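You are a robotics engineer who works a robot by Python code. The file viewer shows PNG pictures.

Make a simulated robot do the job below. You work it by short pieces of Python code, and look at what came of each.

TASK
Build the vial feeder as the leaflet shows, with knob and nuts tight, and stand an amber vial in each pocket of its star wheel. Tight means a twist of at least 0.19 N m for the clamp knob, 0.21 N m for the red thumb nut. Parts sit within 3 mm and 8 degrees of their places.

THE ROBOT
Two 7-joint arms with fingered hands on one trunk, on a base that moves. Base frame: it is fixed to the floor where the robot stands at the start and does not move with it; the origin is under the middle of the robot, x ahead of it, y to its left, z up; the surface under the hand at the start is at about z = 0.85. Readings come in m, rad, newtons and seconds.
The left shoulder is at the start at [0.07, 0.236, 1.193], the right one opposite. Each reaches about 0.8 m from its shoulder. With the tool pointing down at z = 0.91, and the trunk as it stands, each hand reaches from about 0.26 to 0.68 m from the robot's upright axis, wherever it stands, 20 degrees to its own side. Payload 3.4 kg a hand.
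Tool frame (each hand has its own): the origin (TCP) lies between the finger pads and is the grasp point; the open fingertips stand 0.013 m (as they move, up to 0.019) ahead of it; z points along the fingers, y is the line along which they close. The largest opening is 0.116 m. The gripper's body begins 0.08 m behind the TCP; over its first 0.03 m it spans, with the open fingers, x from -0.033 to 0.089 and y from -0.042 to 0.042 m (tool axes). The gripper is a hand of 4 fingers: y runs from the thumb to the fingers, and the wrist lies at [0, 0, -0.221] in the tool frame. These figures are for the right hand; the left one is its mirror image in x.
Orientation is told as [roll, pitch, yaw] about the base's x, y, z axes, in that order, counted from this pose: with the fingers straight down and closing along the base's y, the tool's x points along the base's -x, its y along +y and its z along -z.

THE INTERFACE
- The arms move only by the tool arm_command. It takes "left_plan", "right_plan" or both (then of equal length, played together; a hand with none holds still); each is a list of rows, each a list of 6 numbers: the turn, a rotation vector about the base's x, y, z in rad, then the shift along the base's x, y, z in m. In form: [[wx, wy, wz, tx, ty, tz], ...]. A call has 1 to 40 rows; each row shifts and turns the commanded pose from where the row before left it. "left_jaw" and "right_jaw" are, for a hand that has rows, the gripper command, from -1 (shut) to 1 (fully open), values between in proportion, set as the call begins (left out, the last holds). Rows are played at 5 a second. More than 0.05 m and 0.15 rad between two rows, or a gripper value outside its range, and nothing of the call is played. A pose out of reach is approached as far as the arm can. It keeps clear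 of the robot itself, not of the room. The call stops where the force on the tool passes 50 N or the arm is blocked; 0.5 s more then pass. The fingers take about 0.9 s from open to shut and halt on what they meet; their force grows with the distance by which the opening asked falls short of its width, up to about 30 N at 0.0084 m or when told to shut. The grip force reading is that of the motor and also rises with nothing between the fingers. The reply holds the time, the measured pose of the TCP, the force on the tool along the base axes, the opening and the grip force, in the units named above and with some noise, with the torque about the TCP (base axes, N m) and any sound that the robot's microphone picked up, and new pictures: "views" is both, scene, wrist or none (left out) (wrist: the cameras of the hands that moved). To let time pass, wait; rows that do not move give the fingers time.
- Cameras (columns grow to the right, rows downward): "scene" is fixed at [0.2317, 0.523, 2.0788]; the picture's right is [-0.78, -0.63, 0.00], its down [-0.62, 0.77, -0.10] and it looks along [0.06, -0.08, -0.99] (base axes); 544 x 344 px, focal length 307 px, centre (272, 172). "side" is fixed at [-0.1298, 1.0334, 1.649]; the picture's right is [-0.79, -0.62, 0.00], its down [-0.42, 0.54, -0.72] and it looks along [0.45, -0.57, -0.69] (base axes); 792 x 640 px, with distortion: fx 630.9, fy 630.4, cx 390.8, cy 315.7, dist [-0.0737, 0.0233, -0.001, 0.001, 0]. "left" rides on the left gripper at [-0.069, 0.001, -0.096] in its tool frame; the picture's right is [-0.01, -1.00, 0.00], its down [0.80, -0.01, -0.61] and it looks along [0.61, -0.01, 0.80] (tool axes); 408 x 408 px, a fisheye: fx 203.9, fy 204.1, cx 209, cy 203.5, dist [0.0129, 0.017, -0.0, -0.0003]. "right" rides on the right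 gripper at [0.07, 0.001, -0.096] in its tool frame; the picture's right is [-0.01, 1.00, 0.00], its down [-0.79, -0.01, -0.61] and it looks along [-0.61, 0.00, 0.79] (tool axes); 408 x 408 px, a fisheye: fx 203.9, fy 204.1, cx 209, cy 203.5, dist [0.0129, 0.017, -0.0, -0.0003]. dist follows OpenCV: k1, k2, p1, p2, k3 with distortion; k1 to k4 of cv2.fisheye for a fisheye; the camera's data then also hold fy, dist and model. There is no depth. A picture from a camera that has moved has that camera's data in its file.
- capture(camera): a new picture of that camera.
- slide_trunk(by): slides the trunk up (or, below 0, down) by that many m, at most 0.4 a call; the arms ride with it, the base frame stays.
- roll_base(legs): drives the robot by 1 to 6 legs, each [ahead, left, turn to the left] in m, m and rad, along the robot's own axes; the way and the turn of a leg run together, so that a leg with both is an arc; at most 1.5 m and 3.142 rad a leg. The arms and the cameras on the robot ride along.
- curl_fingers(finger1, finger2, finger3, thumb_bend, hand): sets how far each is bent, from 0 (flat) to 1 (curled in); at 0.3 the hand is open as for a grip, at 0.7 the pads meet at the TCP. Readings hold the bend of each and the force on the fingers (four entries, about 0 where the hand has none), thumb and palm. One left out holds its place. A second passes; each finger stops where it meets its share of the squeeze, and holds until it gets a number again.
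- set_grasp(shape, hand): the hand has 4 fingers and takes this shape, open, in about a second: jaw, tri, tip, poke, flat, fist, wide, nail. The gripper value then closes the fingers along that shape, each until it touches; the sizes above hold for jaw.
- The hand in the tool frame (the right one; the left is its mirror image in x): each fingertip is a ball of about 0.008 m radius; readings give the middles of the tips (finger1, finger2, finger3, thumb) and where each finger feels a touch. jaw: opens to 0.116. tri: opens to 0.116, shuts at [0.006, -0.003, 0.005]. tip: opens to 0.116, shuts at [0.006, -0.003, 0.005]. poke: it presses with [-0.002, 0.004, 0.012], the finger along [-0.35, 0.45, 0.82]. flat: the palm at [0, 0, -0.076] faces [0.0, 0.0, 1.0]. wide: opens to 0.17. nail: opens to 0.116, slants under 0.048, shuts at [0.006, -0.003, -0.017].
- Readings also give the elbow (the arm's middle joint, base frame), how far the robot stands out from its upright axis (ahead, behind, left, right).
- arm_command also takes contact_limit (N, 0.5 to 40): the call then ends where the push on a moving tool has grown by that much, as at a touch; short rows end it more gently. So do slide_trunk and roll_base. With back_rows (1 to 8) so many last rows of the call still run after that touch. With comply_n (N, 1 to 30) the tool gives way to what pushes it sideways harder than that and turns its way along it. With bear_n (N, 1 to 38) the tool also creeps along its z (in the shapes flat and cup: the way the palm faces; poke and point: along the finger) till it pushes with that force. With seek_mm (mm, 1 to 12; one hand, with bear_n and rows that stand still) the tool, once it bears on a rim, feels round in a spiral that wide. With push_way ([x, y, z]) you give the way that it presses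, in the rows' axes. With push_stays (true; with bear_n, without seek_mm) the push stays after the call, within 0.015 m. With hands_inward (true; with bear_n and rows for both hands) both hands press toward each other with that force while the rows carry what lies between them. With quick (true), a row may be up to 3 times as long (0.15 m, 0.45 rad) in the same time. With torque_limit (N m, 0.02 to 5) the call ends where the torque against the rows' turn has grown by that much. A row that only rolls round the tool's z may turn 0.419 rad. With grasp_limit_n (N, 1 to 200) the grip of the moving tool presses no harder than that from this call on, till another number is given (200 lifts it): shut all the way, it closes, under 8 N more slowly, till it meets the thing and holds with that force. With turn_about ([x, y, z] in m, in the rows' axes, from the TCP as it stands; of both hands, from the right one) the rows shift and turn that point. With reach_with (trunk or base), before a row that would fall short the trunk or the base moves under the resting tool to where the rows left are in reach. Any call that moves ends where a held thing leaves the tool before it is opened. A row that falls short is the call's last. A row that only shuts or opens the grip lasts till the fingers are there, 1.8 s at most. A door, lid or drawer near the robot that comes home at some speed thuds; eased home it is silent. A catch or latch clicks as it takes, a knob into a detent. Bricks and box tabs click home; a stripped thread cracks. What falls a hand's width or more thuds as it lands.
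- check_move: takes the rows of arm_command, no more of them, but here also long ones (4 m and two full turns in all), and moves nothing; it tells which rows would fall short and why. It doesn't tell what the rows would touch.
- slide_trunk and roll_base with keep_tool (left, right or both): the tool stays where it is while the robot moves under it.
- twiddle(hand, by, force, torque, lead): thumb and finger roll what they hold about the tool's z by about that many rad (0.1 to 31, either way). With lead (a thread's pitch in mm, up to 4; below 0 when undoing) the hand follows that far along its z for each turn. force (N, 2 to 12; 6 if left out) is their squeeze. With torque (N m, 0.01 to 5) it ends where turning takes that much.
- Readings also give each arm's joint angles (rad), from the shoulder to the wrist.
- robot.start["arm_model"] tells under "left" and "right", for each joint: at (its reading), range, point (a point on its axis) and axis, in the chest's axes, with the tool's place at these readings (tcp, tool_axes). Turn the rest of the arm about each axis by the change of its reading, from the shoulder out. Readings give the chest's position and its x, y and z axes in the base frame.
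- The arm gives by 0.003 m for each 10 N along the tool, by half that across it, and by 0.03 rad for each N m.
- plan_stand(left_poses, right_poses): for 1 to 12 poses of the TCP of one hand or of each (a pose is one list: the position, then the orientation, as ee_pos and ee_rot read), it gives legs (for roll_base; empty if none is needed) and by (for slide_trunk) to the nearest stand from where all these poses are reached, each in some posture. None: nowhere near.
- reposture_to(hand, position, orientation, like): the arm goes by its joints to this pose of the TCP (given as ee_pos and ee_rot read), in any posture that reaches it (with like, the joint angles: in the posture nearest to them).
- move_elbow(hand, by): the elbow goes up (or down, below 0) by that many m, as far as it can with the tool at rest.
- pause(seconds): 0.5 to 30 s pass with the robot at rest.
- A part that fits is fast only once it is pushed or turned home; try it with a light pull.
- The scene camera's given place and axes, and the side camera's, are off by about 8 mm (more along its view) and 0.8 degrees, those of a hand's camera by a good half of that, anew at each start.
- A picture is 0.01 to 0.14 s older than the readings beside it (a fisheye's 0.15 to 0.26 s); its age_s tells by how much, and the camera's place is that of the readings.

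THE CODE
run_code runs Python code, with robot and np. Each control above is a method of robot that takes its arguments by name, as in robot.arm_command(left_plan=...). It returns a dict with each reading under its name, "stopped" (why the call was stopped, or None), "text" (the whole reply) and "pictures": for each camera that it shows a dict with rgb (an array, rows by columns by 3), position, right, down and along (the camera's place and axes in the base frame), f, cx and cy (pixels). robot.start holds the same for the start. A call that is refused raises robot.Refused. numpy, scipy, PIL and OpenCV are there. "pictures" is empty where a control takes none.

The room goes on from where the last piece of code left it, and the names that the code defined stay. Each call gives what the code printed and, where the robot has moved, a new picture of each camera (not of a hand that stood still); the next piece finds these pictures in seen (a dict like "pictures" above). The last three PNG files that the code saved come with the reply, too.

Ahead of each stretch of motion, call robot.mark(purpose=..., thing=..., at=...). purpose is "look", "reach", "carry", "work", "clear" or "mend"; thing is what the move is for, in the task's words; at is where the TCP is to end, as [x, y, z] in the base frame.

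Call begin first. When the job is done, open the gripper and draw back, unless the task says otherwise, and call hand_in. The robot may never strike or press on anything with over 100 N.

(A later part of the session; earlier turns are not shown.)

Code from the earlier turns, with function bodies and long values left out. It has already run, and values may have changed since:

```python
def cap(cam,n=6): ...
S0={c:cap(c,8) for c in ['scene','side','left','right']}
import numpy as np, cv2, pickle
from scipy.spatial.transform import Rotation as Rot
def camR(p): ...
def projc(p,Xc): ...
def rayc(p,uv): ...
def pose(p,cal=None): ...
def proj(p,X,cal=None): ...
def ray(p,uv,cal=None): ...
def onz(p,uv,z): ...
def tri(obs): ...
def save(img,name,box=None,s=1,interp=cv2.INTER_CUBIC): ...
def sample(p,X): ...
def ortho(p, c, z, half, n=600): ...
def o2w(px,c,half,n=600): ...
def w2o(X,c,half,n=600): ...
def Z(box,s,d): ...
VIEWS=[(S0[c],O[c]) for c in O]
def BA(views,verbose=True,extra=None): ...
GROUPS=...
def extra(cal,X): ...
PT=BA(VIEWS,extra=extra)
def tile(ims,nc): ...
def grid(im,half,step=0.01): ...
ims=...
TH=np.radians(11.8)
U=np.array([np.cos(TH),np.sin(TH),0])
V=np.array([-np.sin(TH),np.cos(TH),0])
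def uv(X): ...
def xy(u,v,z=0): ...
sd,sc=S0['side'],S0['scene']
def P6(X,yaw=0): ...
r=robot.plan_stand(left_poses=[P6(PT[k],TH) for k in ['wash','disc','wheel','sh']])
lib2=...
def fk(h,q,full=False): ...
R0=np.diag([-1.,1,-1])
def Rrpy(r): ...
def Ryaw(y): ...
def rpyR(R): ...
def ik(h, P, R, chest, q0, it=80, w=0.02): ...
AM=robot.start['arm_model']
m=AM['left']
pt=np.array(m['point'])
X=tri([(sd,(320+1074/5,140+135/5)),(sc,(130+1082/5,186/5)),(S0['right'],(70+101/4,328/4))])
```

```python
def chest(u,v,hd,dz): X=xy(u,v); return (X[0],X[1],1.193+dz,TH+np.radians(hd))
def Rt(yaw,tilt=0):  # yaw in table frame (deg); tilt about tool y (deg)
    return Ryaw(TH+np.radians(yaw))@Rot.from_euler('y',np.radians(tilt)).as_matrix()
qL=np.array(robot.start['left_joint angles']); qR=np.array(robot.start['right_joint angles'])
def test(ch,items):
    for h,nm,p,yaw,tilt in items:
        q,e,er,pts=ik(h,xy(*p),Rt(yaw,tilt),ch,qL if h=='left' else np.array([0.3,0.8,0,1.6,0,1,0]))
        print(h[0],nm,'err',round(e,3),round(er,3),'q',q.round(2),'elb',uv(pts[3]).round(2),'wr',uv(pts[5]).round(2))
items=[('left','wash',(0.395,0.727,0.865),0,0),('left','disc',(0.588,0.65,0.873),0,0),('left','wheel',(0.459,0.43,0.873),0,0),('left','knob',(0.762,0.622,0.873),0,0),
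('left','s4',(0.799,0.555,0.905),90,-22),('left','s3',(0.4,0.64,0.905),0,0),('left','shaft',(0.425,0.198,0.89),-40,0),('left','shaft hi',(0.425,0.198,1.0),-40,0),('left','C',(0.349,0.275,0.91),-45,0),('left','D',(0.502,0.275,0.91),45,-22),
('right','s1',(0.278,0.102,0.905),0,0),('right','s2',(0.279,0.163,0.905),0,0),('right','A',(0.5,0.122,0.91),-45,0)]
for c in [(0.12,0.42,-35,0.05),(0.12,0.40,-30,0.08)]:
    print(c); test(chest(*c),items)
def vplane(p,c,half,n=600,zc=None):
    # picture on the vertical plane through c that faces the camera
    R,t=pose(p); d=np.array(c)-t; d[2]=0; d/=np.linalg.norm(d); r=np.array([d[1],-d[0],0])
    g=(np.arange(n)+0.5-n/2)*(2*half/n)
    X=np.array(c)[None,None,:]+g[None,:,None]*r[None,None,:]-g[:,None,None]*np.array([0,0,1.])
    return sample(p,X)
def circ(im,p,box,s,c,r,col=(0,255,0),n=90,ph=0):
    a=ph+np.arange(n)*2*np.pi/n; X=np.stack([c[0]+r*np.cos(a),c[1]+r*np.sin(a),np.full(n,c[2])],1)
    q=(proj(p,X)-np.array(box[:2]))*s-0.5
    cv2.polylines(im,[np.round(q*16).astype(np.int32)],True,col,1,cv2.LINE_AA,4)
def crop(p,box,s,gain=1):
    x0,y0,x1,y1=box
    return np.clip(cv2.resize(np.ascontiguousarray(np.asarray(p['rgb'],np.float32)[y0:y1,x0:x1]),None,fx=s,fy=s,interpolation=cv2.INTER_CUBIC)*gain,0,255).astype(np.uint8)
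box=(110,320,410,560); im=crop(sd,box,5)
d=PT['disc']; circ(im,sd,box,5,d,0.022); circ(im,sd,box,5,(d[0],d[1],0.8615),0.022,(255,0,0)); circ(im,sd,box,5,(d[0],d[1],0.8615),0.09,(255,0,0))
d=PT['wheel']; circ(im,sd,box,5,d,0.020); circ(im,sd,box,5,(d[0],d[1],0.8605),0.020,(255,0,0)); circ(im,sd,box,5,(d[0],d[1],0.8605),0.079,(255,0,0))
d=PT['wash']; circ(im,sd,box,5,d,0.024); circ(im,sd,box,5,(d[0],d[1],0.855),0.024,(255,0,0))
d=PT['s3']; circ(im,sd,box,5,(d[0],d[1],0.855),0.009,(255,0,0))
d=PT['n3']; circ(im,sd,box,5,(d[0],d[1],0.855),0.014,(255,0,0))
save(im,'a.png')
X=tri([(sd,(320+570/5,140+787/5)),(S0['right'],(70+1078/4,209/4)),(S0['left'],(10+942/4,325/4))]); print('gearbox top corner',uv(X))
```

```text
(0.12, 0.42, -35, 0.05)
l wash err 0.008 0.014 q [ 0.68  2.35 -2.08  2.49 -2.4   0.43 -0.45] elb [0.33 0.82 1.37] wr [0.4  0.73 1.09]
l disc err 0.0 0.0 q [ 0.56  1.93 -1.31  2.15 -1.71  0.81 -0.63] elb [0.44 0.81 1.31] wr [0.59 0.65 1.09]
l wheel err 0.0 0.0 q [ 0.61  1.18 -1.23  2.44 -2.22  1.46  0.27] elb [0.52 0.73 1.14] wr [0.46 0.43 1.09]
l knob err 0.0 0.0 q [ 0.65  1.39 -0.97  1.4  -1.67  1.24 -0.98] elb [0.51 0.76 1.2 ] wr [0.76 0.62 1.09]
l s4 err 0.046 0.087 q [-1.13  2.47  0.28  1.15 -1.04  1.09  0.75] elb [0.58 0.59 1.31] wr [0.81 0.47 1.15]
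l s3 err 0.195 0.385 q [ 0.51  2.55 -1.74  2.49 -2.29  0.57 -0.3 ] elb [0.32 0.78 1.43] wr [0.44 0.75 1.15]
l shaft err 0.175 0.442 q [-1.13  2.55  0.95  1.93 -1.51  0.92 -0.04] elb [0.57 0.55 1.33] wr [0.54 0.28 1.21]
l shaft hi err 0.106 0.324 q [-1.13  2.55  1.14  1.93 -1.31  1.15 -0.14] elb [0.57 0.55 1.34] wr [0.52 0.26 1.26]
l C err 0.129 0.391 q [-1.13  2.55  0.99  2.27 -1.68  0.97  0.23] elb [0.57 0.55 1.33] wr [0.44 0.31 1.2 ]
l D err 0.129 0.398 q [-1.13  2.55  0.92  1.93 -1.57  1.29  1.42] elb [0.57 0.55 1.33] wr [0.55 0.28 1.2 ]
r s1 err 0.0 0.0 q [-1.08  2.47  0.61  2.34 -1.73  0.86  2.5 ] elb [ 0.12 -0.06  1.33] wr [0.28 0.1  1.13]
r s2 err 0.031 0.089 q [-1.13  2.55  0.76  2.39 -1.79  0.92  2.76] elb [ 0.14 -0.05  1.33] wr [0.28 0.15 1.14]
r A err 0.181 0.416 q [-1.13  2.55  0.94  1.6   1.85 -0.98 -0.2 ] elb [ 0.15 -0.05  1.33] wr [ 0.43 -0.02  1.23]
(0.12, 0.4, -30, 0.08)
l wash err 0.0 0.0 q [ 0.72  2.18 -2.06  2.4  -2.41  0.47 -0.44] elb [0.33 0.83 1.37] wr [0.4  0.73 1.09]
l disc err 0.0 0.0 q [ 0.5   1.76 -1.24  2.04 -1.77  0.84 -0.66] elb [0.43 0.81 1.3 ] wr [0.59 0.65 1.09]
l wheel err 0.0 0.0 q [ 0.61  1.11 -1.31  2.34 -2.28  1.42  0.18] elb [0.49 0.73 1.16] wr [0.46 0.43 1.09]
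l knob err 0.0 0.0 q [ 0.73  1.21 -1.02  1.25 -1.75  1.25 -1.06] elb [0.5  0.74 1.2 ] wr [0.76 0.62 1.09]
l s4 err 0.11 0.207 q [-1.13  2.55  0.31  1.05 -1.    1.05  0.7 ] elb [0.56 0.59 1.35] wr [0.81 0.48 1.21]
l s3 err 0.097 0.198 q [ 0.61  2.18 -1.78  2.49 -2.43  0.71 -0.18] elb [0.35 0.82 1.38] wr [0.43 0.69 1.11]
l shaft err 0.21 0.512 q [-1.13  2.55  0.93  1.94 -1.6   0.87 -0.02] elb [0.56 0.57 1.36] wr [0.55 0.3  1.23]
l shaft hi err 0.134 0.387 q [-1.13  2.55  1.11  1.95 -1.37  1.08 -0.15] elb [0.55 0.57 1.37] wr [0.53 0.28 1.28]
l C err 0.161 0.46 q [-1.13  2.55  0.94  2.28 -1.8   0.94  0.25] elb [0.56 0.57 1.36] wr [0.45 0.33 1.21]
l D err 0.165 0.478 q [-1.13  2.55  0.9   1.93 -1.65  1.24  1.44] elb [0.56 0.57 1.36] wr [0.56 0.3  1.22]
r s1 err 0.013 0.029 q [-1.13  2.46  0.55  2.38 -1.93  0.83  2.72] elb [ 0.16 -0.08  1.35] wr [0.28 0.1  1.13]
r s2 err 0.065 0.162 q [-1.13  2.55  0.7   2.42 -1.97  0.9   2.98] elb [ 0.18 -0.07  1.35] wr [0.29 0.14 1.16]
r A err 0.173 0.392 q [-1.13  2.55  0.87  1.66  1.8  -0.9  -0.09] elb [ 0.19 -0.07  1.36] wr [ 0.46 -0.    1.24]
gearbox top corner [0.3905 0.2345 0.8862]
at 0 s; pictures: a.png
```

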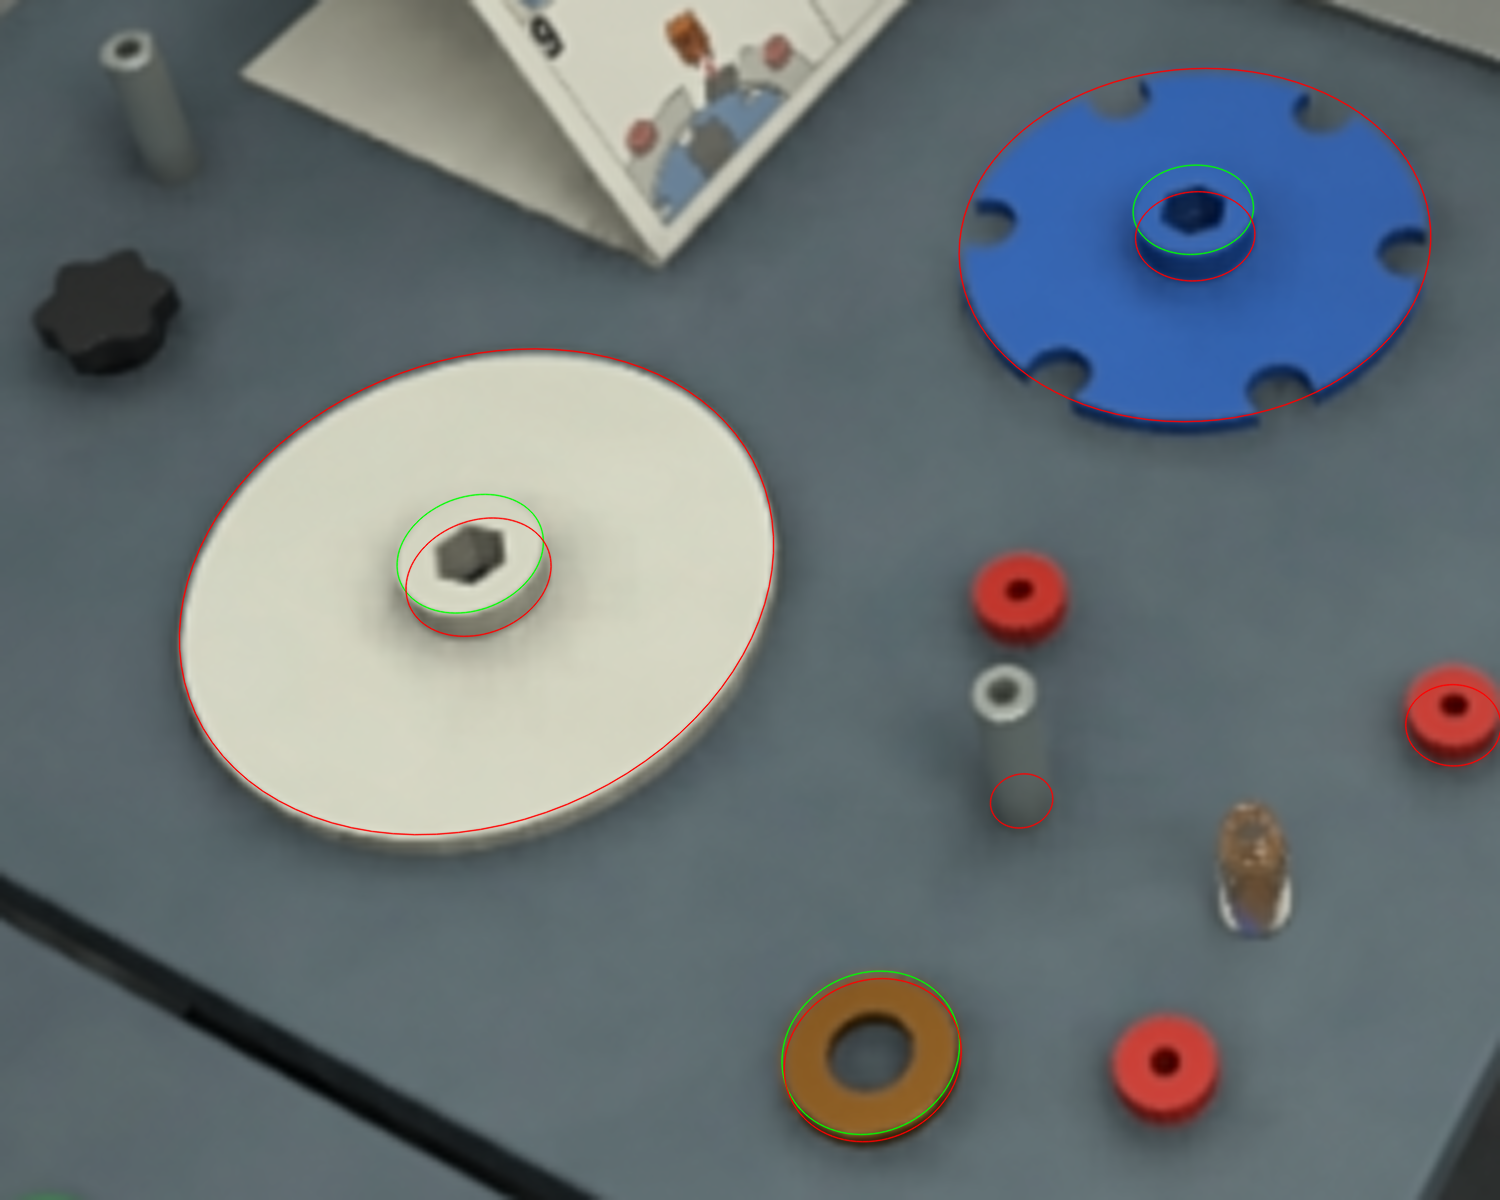

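```python
ST=dict(robot.start)
def upd(r,show=True):
    for k,v in r.items():
        if k not in('pictures',): ST[k]=v
    for c,p in r.get('pictures',{}).items(): p['cam']=c
    if show:
        print('t',r.get('clock'),'stopped:',r.get('stopped'))
        keys=set(r.keys())
        for l in r['text'].split('\n'):
            if l.split(':')[0] not in keys: print('  >',l)
    return r
def st(h):
    print(h,'uvz',uv(ST[h+'_ee_pos']),'rpy',np.degrees(np.array(ST[h+'_ee_rot'])-[0,0,TH]).round(1),'F',ST[h+'_ft_force'],'T',ST[h+'_ft_torque'],'gap',ST[h+'_finger_gap'],'grip',ST[h+'_grip_force'],'ff',ST[h+'_finger forces'],'\n   q',ST[h+'_joint angles'],'elb',uv(ST[h+'_elbow']).round(2))
def leg_to(u,v,hd):
    x,y,h=ST['robot x, y, heading']; X=xy(u,v); d=np.array([X[0]-x,X[1]-y]); th=TH+np.radians(hd)-h
    a=-(h+th/2); d=np.array([[np.cos(a),-np.sin(a)],[np.sin(a),np.cos(a)]])@d/np.sinc(th/2/np.pi)
    return [float(d[0]),float(d[1]),float(th)]
L=leg_to(0.03,0.28,0); print(L)
robot.mark(purpose='reach',thing='washer',at=[0.238,0.793,0.86])
r=upd(robot.roll_base(legs=[L]))
print(r['text']); x,y,h=ST['robot x, y, heading']; print(uv([x,y]),np.degrees(h-TH))
```

```text
[0.001627834487906777, 0.28213212135217763, 0.2069488517353309]
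t 2.6 stopped: None
clock: 2.6
left_ee_pos: [0.1701, 0.7172, 1.2243]
left_ee_rot: [-0.003, 0.002, 0.211]
left_ft_force: [1.1, -0.2, 0.6]
left_ft_torque: [-0.02, -0.01, 0.0]
left_finger_gap: 0.1158
left_grip_force: 0.0
left_shape: jaw
left_bend: [0.3, 0.3, 0.3, 0.3]
left_finger forces: [0.0, 0.0, 0.0, 0.1, 0.0, 0.1]
left_fingertips: [[-0.019, 0.0661, 0.0049], [0.0188, 0.0667, 0.0044], [0.0191, -0.0656, 0.005], [-0.0186, -0.0659, 0.0046]]
left_joint angles: [0.572, 2.046, 0.072, 2.004, -0.869, 1.958, -1.121]
left_elbow: [-0.1024, 0.7553, 1.3167]
right_ee_pos: [0.4271, 0.4176, 1.2253]
right_ee_rot: [-0.003, 0.003, 0.21]
right_ft_force: [0.2, 0.1, -0.2]
right_ft_torque: [-0.01, 0.01, 0.04]
right_finger_gap: 0.1158
right_grip_force: 0.1
right_shape: jaw
right_bend: [0.3, 0.3, 0.3, 0.3]
right_finger forces: [0.0, 0.1, 0.1, 0.1, 0.0, 0.0]
right_fingertips: [[0.0194, 0.0665, 0.0046], [-0.019, 0.066, 0.0053], [-0.0189, -0.0663, 0.0056], [0.0196, -0.066, 0.0044]]
right_joint angles: [1.998, -0.066, -1.304, 0.89, 1.777, -2.012, -0.511]
right_elbow: [0.3184, 0.1606, 1.3116]
trunk travel left (down, up): [-0.7, 0.24]
robot x, y, heading: [-0.0253, 0.2805, 0.213]
stands out: [0.522, 0.263, 0.557, 0.289]
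chest position: [-0.0268, 0.2887, 1.1947]
chest axes: [[0.978, 0.2084, -0.0019], [-0.2084, 0.978, -0.0029], [0.0013, 0.0032, 1.0]]
[0.0326 0.2797] 0.4040010362865338
at 3 s; pictures: scene, right, left, side
```

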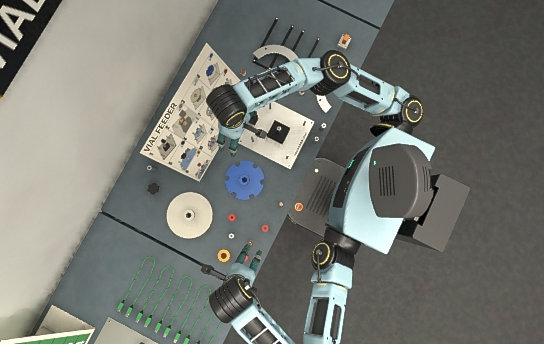

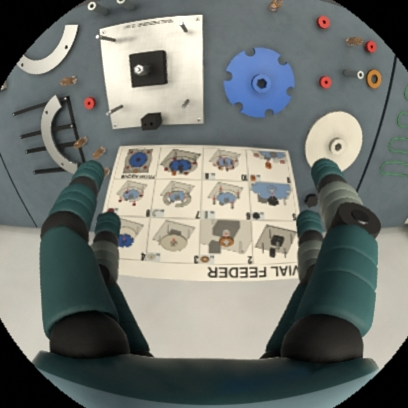

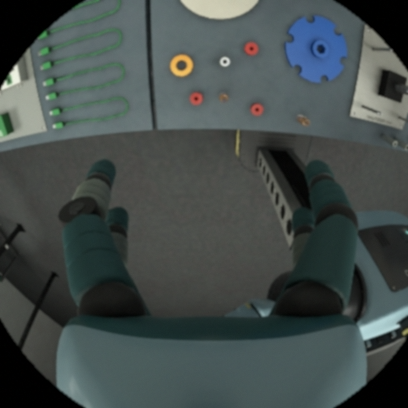

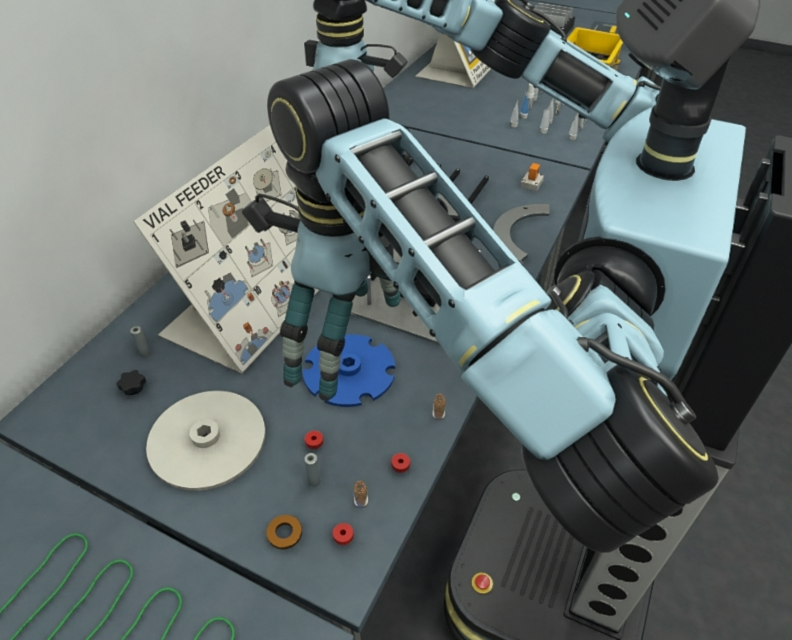

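```python
def cap(cam,n=6,verbose=False):
    ps=[];rs=[]
    for i in range(n):
        r=robot.capture(camera=cam); ps.append(r['pictures'][cam]); rs.append(r)
    p=dict(ps[-1]); p['cam']=cam
    p['rgb']=np.mean([q['rgb'].astype(np.float32) for q in ps],0)
    for k in ['position','right','down','along']:
        a=np.array([q[k] for q in ps]); p[k]=a.mean(0)
        if verbose: print(cam,k,a.mean(0),a.std(0))
    if cam+'_ee_pos' in rs[0]:
        a=np.array([r[cam+'_ee_pos'] for r in rs]); b=np.array([r[cam+'_ee_rot'] for r in rs])
        p['ee']=a.mean(0); p['eR']=Rot.from_matrix([Rrpy(x) for x in b]).mean().as_matrix()
        if verbose: print('ee',a.mean(0),a.std(0),b.std(0))
    elif verbose: print(rs[0].keys(),rs[0]['text'])
    return p
S1={c:cap(c,8,c in('left','right')) for c in ['scene','left','right']}
save(S1['right']['rgb'],'a.png',(0,0,408,160),4)
save(S1['left']['rgb'],'b.png',(150,0,408,160),5)
# leaflet from the right camera
TLc,TRc,BRc,BLc=[np.array(x) for x in [[0.6456,0.6586,1.116],[0.7167,0.2442,1.1179],[0.5684,0.2172,0.8582],[0.4963,0.6331,0.8571]]]
a=np.linspace(0,1,1500)[None,:,None]; b=np.linspace(0,1,1060)[:,None,None]
save(sample(S1['right'],(TLc*(1-a)+TRc*a)*(1-b)+(BLc*(1-a)+BRc*a)*b),'c.png')
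```

```text
left position [0.2382 0.7331 1.3208] [0. 0. 0.]
left right [ 0.2171 -0.9762  0.0039] [0. 0. 0.]
left down [-0.7758 -0.1702  0.6076] [0. 0. 0.]
left along [-0.5925 -0.1349 -0.7942] [0. 0. 0.]
dict_keys(['stopped', 'text', 'taken', 'pictures']) taken
right position [0.3598 0.4049 1.3209] [0. 0. 0.]
right right [-0.1995  0.9799 -0.0042] [0. 0. 0.]
right down [0.7799 0.1614 0.6047] [0. 0. 0.]
right along [ 0.5932  0.1174 -0.7965] [0. 0. 0.]
dict_keys(['stopped', 'text', 'taken', 'pictures']) taken
at 3 s; pictures: a.png, b.png, c.png
```

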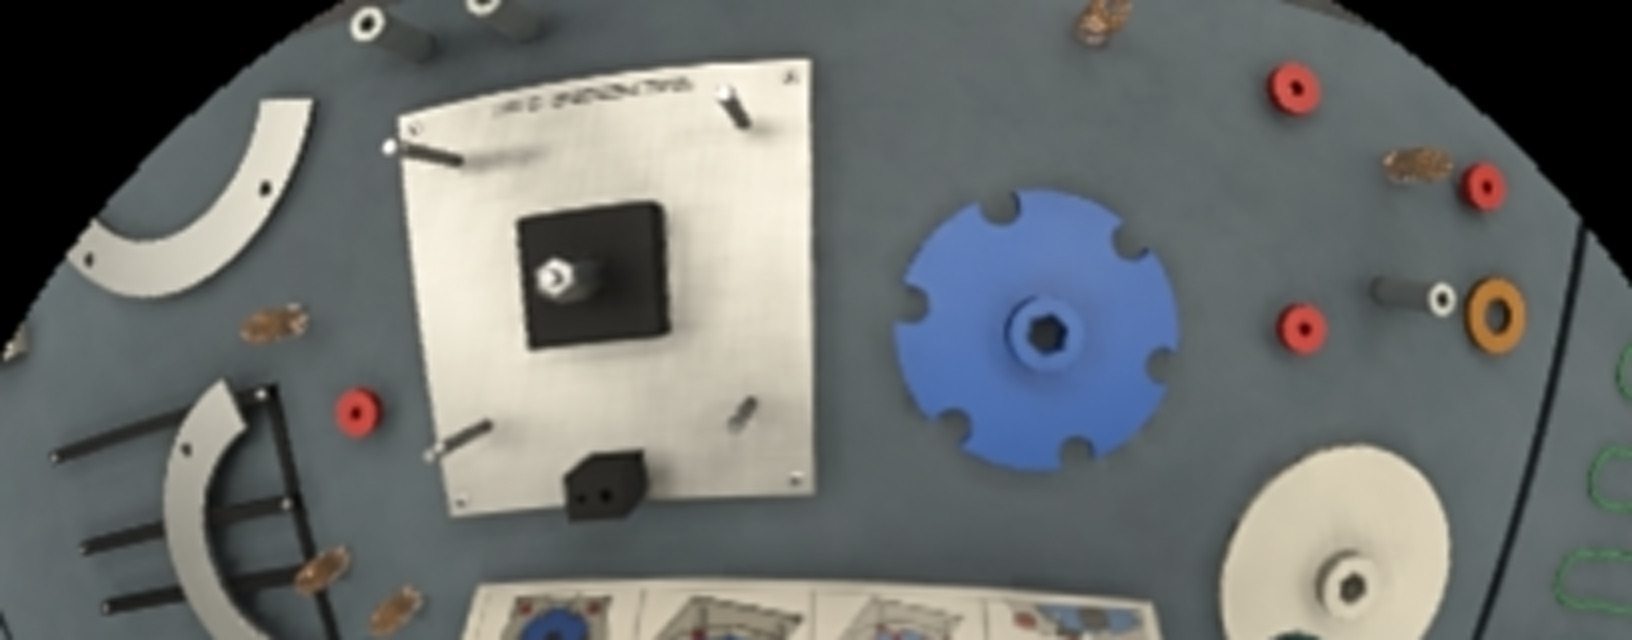

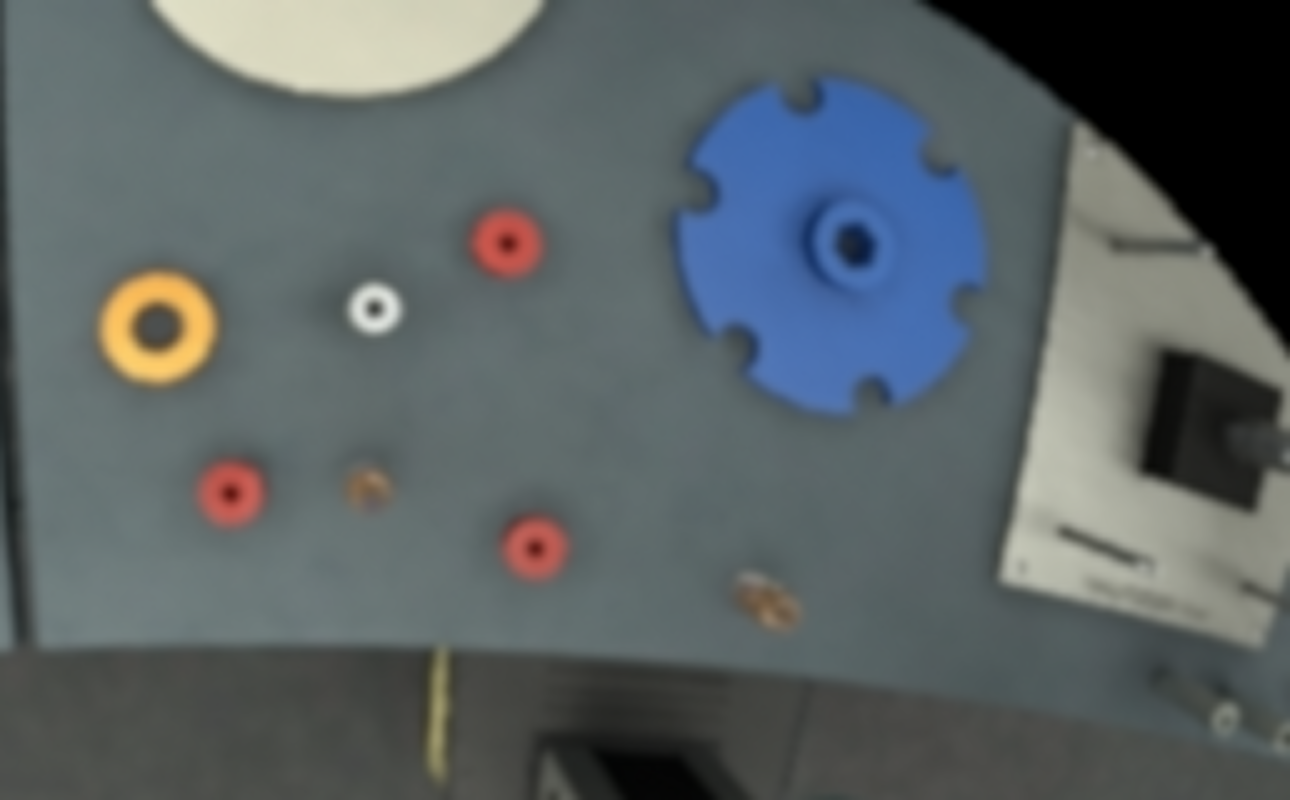

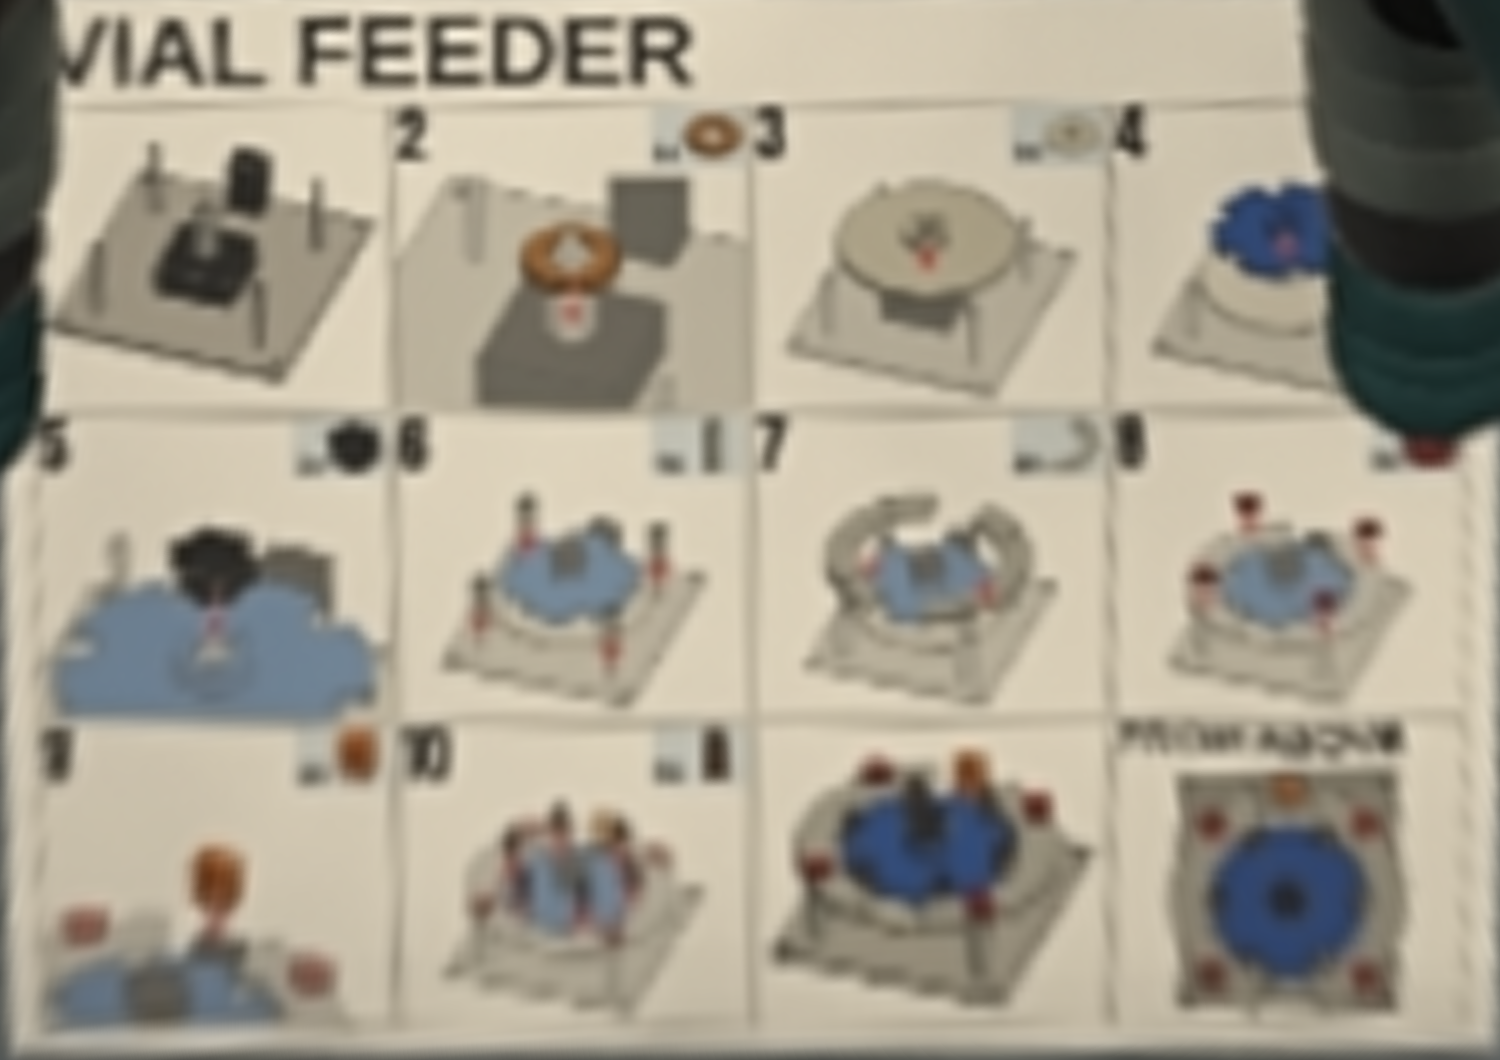

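```python
o1r=Z((0,0),4,dict(pNR=(398,117),pNL=(811,58),pFL=(815,494),pFR=(451,517),n1=(356,413),g2b=(265,188),g2a=(89,259),g1b=(186,449),s1=(367,23),r4=(262,394),r3=(287,503),r8=(55,458),r7=(84,549),hL=(605,495),hR=(581,497),
 wheel=(1047,334),disc=(1352,587),n2=(1304,329),n3=(1296,88),n4=(1486,187),wash=(1497,316),s3=(1442,299),bB=(460,160),bC=(745,123),bD=(750,402),bA=(489,425),tB=(388,147),tC=(724,91),tA=(429,459),lfL=(1153,602)))
o1l=Z((150,0),5,dict(wash=(157,327),s3=(374,308),n2=(508,243),n3=(535,548),n4=(231,493),wheel=(855,245),pNL=(999,582),pNR=(1265,647),s2=(1226,718),bC=(1062,531),bD=(1113,245)))
for p,o in [(S1['right'],o1r),(S1['left'],o1l)]:
    print(p['cam'],{k:tuple((np.array(o[k])-proj(p,PT[k])[0]).round(1)) for k in o})
VIEWS+= [(S1['right'],o1r),(S1['left'],o1l)]
PT=BA(VIEWS,extra=extra)
C0=np.mean([PT['b'+a] for a in 'ABCD'],0); print(C0,uv(C0))
ims=[grid(ortho(p,C0,0.925,0.025,400),0.025) for p in [S1['right'],S0['right'],S0['left'],S1['scene'],sd]]
ims+=[grid(ortho(S1['right'],PT['wheel'],PT['wheel'][2],0.025,400),0.025)]
save(tile(ims,3),'a.png')
```

```text
right {'pNR': (np.float64(-0.8), np.float64(1.1)), 'pNL': (np.float64(-1.1), np.float64(0.5)), 'pFL': (np.float64(-0.3), np.float64(0.7)), 'pFR': (np.float64(-0.5), np.float64(1.2)), 'n1': (np.float64(-0.6), np.float64(1.0)), 'g2b': (np.float64(-0.5), np.float64(0.9)), 'g2a': (np.float64(-0.6), np.float64(1.1)), 'g1b': (np.float64(-0.6), np.float64(1.2)), 's1': (np.float64(-0.8), np.float64(0.6)), 'r4': (np.float64(-0.5), np.float64(1.1)), 'r3': (np.float64(-0.3), np.float64(0.9)), 'r8': (np.float64(-0.4), np.float64(1.8)), 'r7': (np.float64(-0.4), np.float64(1.6)), 'hL': (np.float64(-0.6), np.float64(0.6)), 'hR': (np.float64(-0.8), np.float64(0.5)), 'wheel': (np.float64(-1.0), np.float64(0.1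)), 'disc': (np.float64(-0.5), np.float64(-0.5)), 'n2': (np.float64(-0.8), np.float64(-0.1)), 'n3': (np.float64(-1.0), np.float64(-0.1)), 'n4': (np.float64(-1.1), np.float64(-0.3)), 'wash': (np.float64(-0.8), np.float64(-0.3)), 's3': (np.float64(-0.9), np.float64(-0.3)), 'bB': (np.float64(-0.1), np.float64(0.5)), 'bC': (np.float64(-0.5), np.float64(0.4)), 'bD': (np.float64(-0.8), np.float64(0.2)), 'bA': (np.float64(-0.4), np.float64(1.1)), 'tB': (np.float64(-1.6), np.float64(0.7)), 'tC': (np.float64(-1.1), np.float64(-0.2)), 'tA': (np.float64(-1.6), np.float64(2.5)), 'lfL': (np.float64(-0.3), np.float64(0.2))}
left {'wash': (np.float64(-0.5), np.float64(-0.8)), 's3': (np.float64(-0.5), np.float64(-1.0)), 'n2': (np.float64(-0.2), np.float64(-0.8)), 'n3': (np.float64(-0.4), np.float64(-0.7)), 'n4': (np.float64(-0.2), np.float64(-0.8)), 'wheel': (np.float64(0.0), np.float64(-0.8)), 'pNL': (np.float64(0.6), np.float64(-0.3)), 'pNR': (np.float64(1.5), np.float64(-0.4)), 's2': (np.float64(0.6), np.float64(-0.4)), 'bC': (np.float64(0.5), np.float64(-0.4)), 'bD': (np.float64(-0.0), np.float64(-0.6))}
scene [ 0.0008  0.0058 -0.003  -0.0005  0.0087  0.0028]
side [ 0.0016 -0.0065  0.0018 -0.0013 -0.0001  0.0037]
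left [-0.0003  0.0022 -0.0041  0.0115 -0.0125  0.0029]
right [ 0.0012 -0.0034  0.006  -0.0005  0.0001 -0.0014]
bA [0.467  0.2235 0.86  ] [0.2, 0.2, 0.2, 0.3]
bB [0.3179 0.1923 0.86  ] [0.3, 0.3, 0.2, 0.7]
bC [0.287  0.3424 0.86  ] [0.1, 0.4, 0.2, 0.1]
bD [0.4363 0.3729 0.8601] [0.2, 0.7, 0.5, 0.4]
disc [0.4443 0.7577 0.8744] [0.2, 0.1, 0.1, 0.5]
g1a [0.637  0.0394 0.873 ] [0.1, 0.1, 0.1]
g1b [0.4879 0.0084 0.8731] [0.2, 0.1, 0.2, 0.2, 0.2]
g2a [ 0.3606 -0.0815  0.8613] [0.2, 0.1, 0.1, 0.2, 0.1]
g2b [0.329  0.0675 0.8613] [0.1, 0.2, 0.1, 0.2, 0.2]
hL [0.4848 0.3108 0.9151] [0.3, 0.2, 0.2, 0.2]
hR [0.4876 0.2987 0.9152] [0.1, 0.2, 0.2, 0.3]
knob [0.6212 0.7658 0.8703] [0.0, 0.0]
lfL [0.4988 0.6337 0.8571] [0.3, 0.1, 0.3, 0.1]
n1 [0.4638 0.1392 0.866 ] [0.2, 0.2, 0.3, 0.3, 0.1]
n2 [0.3089 0.6605 0.866 ] [0.2, 0.2, 0.1, 0.3, 0.3]
n3 [0.1809 0.6124 0.8659] [0.1, 0.1, 0.1, 0.3, 0.6]
n4 [0.1737 0.7496 0.8658] [0.1, 0.1, 0.1, 0.5, 0.4]
pFL [0.4811 0.4162 0.8601] [0.2, 0.3, 0.8, 0.4, 0.2]
pFR [0.5256 0.201  0.8601] [0.5, 0.5, 0.5, 0.3, 0.3]
pNL [0.2468 0.3685 0.86  ] [0.6, 0.8, 0.6, 0.2, 0.0]
pNR [0.2923 0.1531 0.8602] [0.3, 0.1, 0.4, 0.6, 0.2, 0.8]
r1 [0.6446 0.1066 0.8646] [0.2, 0.2, 0.2]
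r3 [0.5248 0.0823 0.8646] [0.2, 0.2, 0.1, 0.2, 0.2]
r4 [0.4538 0.0681 0.8647] [0.3, 0.0, 0.2, 0.3, 0.1]
r5 [ 0.6852 -0.0958  0.8646] [0.3, 0.2]
r7 [ 0.5666 -0.1212  0.8646] [0.1, 0.4, 0.5]
r8 [ 0.4955 -0.1357  0.8647] [0.3, 0.4, 0.2, 0.7]
s1 [0.2518 0.1585 0.9123] [0.3, 0.1, 0.1, 0.2]
s2 [0.2416 0.218  0.9122] [0.1, 0.1, 0.3, 0.2]
s3 [0.2635 0.7098 0.9121] [0.1, 0.1, 0.1, 0.5, 0.6]
s4 [0.6709 0.7073 0.9122] [0.1, 0.2]
sh [0.3773 0.2824 0.9452] [0.2, 0.2]
tA [0.4669 0.2234 0.9337] [0.5, 0.0, 0.6, 1.5]
tB [0.3181 0.1921 0.9338] [0.5, 0.8, 0.6, 0.6]
tC [0.2868 0.3425 0.9338] [0.4, 0.5, 0.8]
tD [0.4362 0.3726 0.9338] [0.4, 0.8]
wash [0.2407 0.7945 0.8597] [0.2, 0.1, 0.0, 0.3, 0.6]
wheel [0.363  0.5161 0.8746] [0.2, 0.1, 0.4, 0.4, 0.5, 0.3]
[0.377  0.2828 0.86  ] [0.4269 0.1997 0.86  ]
at 3 s; pictures: a.png
```

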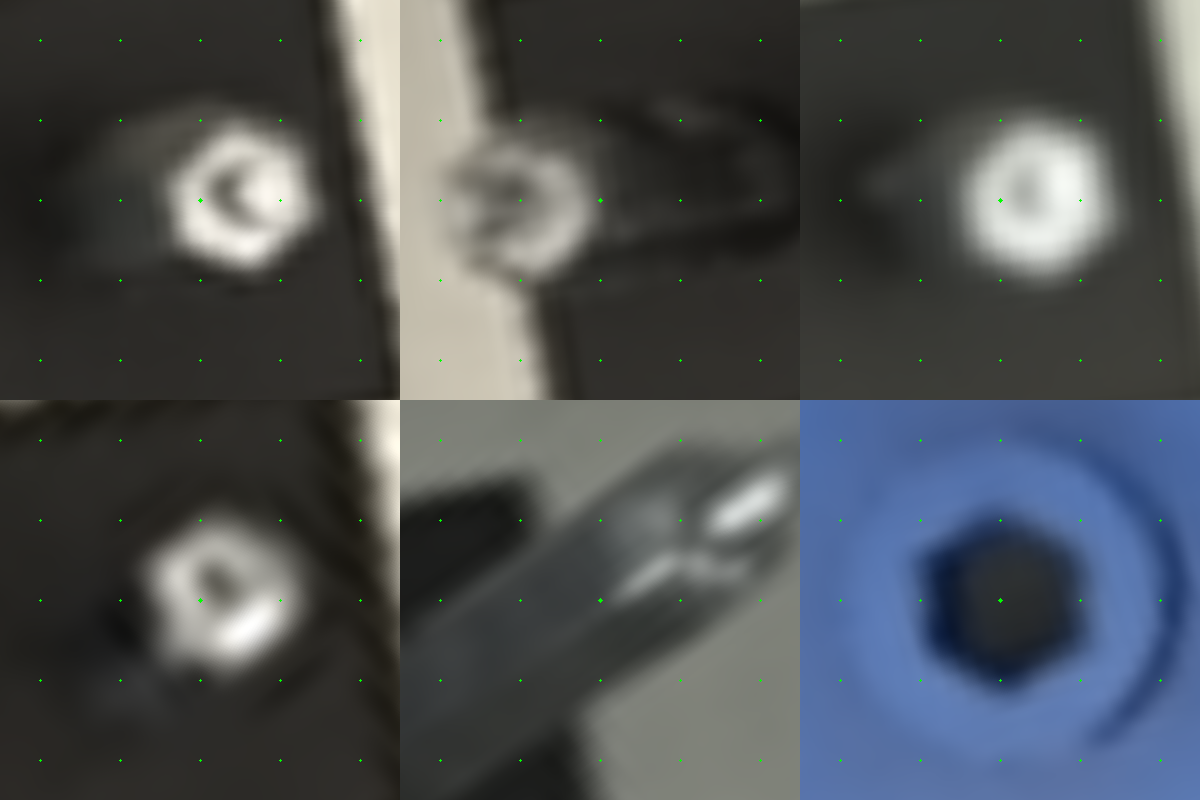

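```python
lib3=r'''
from scipy.spatial.transform import Slerp
def cur(h): return np.array(ST[h+'_ee_pos'],float),Rrpy(ST[h+'_ee_rot'])
def curve(P0,R0_,wps,blend=0.05,n=600):
    # wps: list of (pos,R or None); corners rounded; turn spread over the way between given R's
    Ps=[np.array(P0,float)]+[np.array(w[0],float) for w in wps]; Rs=[R0_]+[w[1] for w in wps]
    if Rs[-1] is None: Rs[-1]=[r for r in Rs if r is not None][-1]
    pts=[Ps[0]]; key=[0]
    for i in range(1,len(Ps)):
        if i<len(Ps)-1:
            a=Ps[i-1]-Ps[i]; b=Ps[i+1]-Ps[i]; la=np.linalg.norm(a)+1e-9; lb=np.linalg.norm(b)+1e-9
            bl=wps[i-1][2] if len(wps[i-1])>2 else blend
            da=min(bl,la*(0.5 if i>1 else 0.8)); db=min(bl,lb*(0.5 if i<len(Ps)-2 else 0.8))
            A=Ps[i]+a/la*da; B=Ps[i]+b/lb*db
            s=pts[-1]; pts+=[s+(A-s)*t for t in np.linspace(0,1,41)[1:]]
            pts+=[(1-t)**2*A+2*t*(1-t)*Ps[i]+t*t*B for t in np.linspace(0,1,41)[1:]]; key.append(len(pts)-21)
        else:
            s=pts[-1]; pts+=[s+(Ps[i]-s)*t for t in np.linspace(0,1,41)[1:]]; key.append(len(pts)-1)
    pts=np.array(pts); s=np.r_[0,np.cumsum(np.linalg.norm(np.diff(pts,axis=0),axis=1)+1e-7)]
    ks=[s[key[i]] for i in range(len(Ps)) if Rs[i] is not None]; kr=[r for r in Rs if r is not None]
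    return s,pts,Slerp(ks,Rot.from_matrix(kr))(s)
def mkrows(P0,R0_,wps,v=0.04,w=0.12,N=None,blend=0.05):
    s,pts,rs=curve(P0,R0_,wps,blend)
    dr=(rs[1:]*rs[:-1].inv()).magnitude(); c=np.r_[0,np.cumsum(np.hypot(np.diff(s)/v,dr/w*0.999)+1e-9)]
    T=c[-1]; ramp=min(2.0,max(T,1.0)); Nn=int(np.ceil(T+ramp-1e-6)); Nn=max(Nn,1)
    if N is not None: Nn=max(N,Nn)
    t=np.linspace(0,Nn,Nn*20+1); vel=np.minimum(1,np.minimum(t,Nn-t)/ramp); f=np.r_[0,np.cumsum((vel[1:]+vel[:-1])/2)]; f=f[::20]/f[-1]*T
    P=np.stack([np.interp(f,c,pts[:,i]) for i in range(3)],1); Rr=Slerp(c,rs)(np.clip(f,0,T))
    return np.hstack([(Rr[1:]*Rr[:-1].inv()).as_rotvec(),np.diff(P,axis=0)]).tolist()
def plans(left=None,right=None,v=0.04,w=0.12,blend=0.05,N=None):
    W={h:x for h,x in (('left',left),('right',right)) if x is not None}
    n=max(len(mkrows(*cur(h),W[h],v,w,N,blend)) for h in W)
    return {h+'_plan':mkrows(*cur(h),W[h],v,w,n,blend) for h in W}
def check(**kw):
    pl=plans(**kw); r=robot.check_move(**pl); print(len(list(pl.values())[0]),'rows;',r['text']); return pl
def go(left=None,right=None,v=0.04,w=0.12,blend=0.05,N=None,still=0,**kw):
    pl=plans(left,right,v,w,blend,N)
    for k in pl: pl[k]=pl[k]+[[0]*6]*still
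    r=upd(robot.arm_command(**pl,**kw))
    for k in pl: st(k[:-5])
    return r
def cmd(h,rows,**kw):
    if 'jaw' in kw: kw[h+'_jaw']=kw.pop('jaw')
    r=upd(robot.arm_command(**{h+'_plan':[list(map(float,x)) for x in rows]},**kw)); st(h); return r
def mark(p,t,at): robot.mark(purpose=p,thing=t,at=[round(float(x),4) for x in at])
def up(X,dz): return np.array(X,float)+[0,0,dz]
def atz(X,z): return np.array([X[0],X[1],z],float)
def tips(h): return np.array(ST[h+'_fingertips'])
'''
open('lib3.py','w').write(lib3); exec(lib3)
W=PT['wash'].copy()
mark('reach','washer',atz(W,0.86))
r=upd(robot.set_grasp(shape='nail',hand='left')); st('left'); print(tips('left'),ST['left_bend'])
check(left=[(atz(W,0.96),Rt(-40))],right=[(xy(0.42,0.10,1.15),None),(xy(0.38,0.02,0.99),Rt(77))])
```

```text
t 3.5 stopped: None
left uvz [0.3132 0.6652 1.2242] rpy [-0.1  0.1  0.3] F [0.7, 0.8, 0.7] T [0.0, 0.02, -0.02] gap 0.1158 grip 0.0 ff [0.0, 0.0, 0.0, 0.0, 0.0, 0.1] 
   q [0.571, 2.046, 0.073, 2.004, -0.867, 1.958, -1.121] elb [0.05 0.76 1.32]
[[-0.019   0.0661  0.0049]
 [ 0.0188  0.0667  0.0044]
 [ 0.0191 -0.0656  0.005 ]
 [-0.0186 -0.0659  0.0046]] [0.3, 0.3, 0.3, 0.3]
18 rows; every row is in reach
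left fingertips at the last pose, as now bent (base frame): [[0.288, 0.844, 0.956], [0.254, 0.862, 0.956], [0.192, 0.745, 0.956], [0.225, 0.727, 0.957]]
right fingertips at the last pose, as now bent (base frame): [[0.3, 0.078, 0.985], [0.301, 0.116, 0.985], [0.433, 0.113, 0.985], [0.432, 0.075, 0.985]]
at 4 s; pictures: scene, side
```

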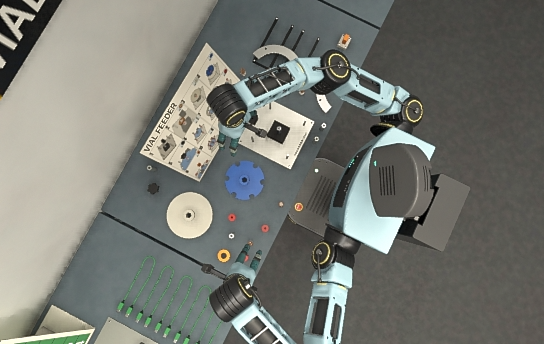

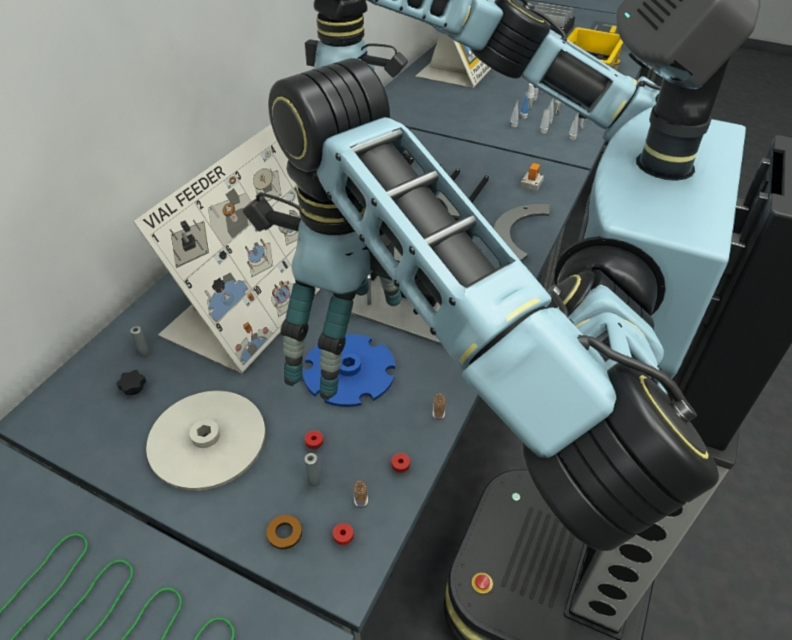

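```python
kw=dict(left=[(atz(W,0.945),Rt(45))],right=[(xy(0.42,0.10,1.15),None),(xy(0.38,0.02,0.99),Rt(77))])
check(**kw)
mark('reach','washer',atz(W,0.945))
r=go(**kw,left_jaw=0.02); print(tips('left'),ST['left_bend'])
```

```text
18 rows; every row is in reach
left fingertips at the last pose, as now bent (base frame): [[0.195, 0.847, 0.942], [0.174, 0.815, 0.942], [0.285, 0.742, 0.942], [0.305, 0.774, 0.942]]
right fingertips at the last pose, as now bent (base frame): [[0.3, 0.078, 0.985], [0.301, 0.116, 0.985], [0.433, 0.113, 0.985], [0.432, 0.075, 0.985]]
t 8.7 stopped: None
left uvz [0.3964 0.7298 0.946 ] rpy [-0.2  0.  44.9] F [-0.7, -0.1, 0.6] T [0.02, 0.0, -0.01] gap 0.0593 grip 0.1 ff [0.0, 0.0, 0.0, 0.0, 0.0, 0.1] 
   q [0.258, 1.826, -0.492, 1.995, -1.429, 1.265, -0.483] elb [0.11 0.79 1.25]
right uvz [0.3793 0.0188 0.9913] rpy [-0.2  0.1 77.1] F [-0.1, -0.9, -0.2] T [0.01, 0.03, 0.01] gap 0.1158 grip 0.1 ff [0.1, 0.0, 0.0, 0.0, 0.1, 0.0] 
   q [1.621, 1.389, -1.553, 2.349, 1.621, -1.613, -1.95] elb [ 0.18 -0.22  1.2 ]
[[-0.0183  0.0368 -0.0072]
 [ 0.0194  0.0365 -0.0069]
 [ 0.0188 -0.0371 -0.007 ]
 [-0.0194 -0.0371 -0.0074]] [0.5, 0.5, 0.5, 0.48]
at 9 s; pictures: scene, right, left, side
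```

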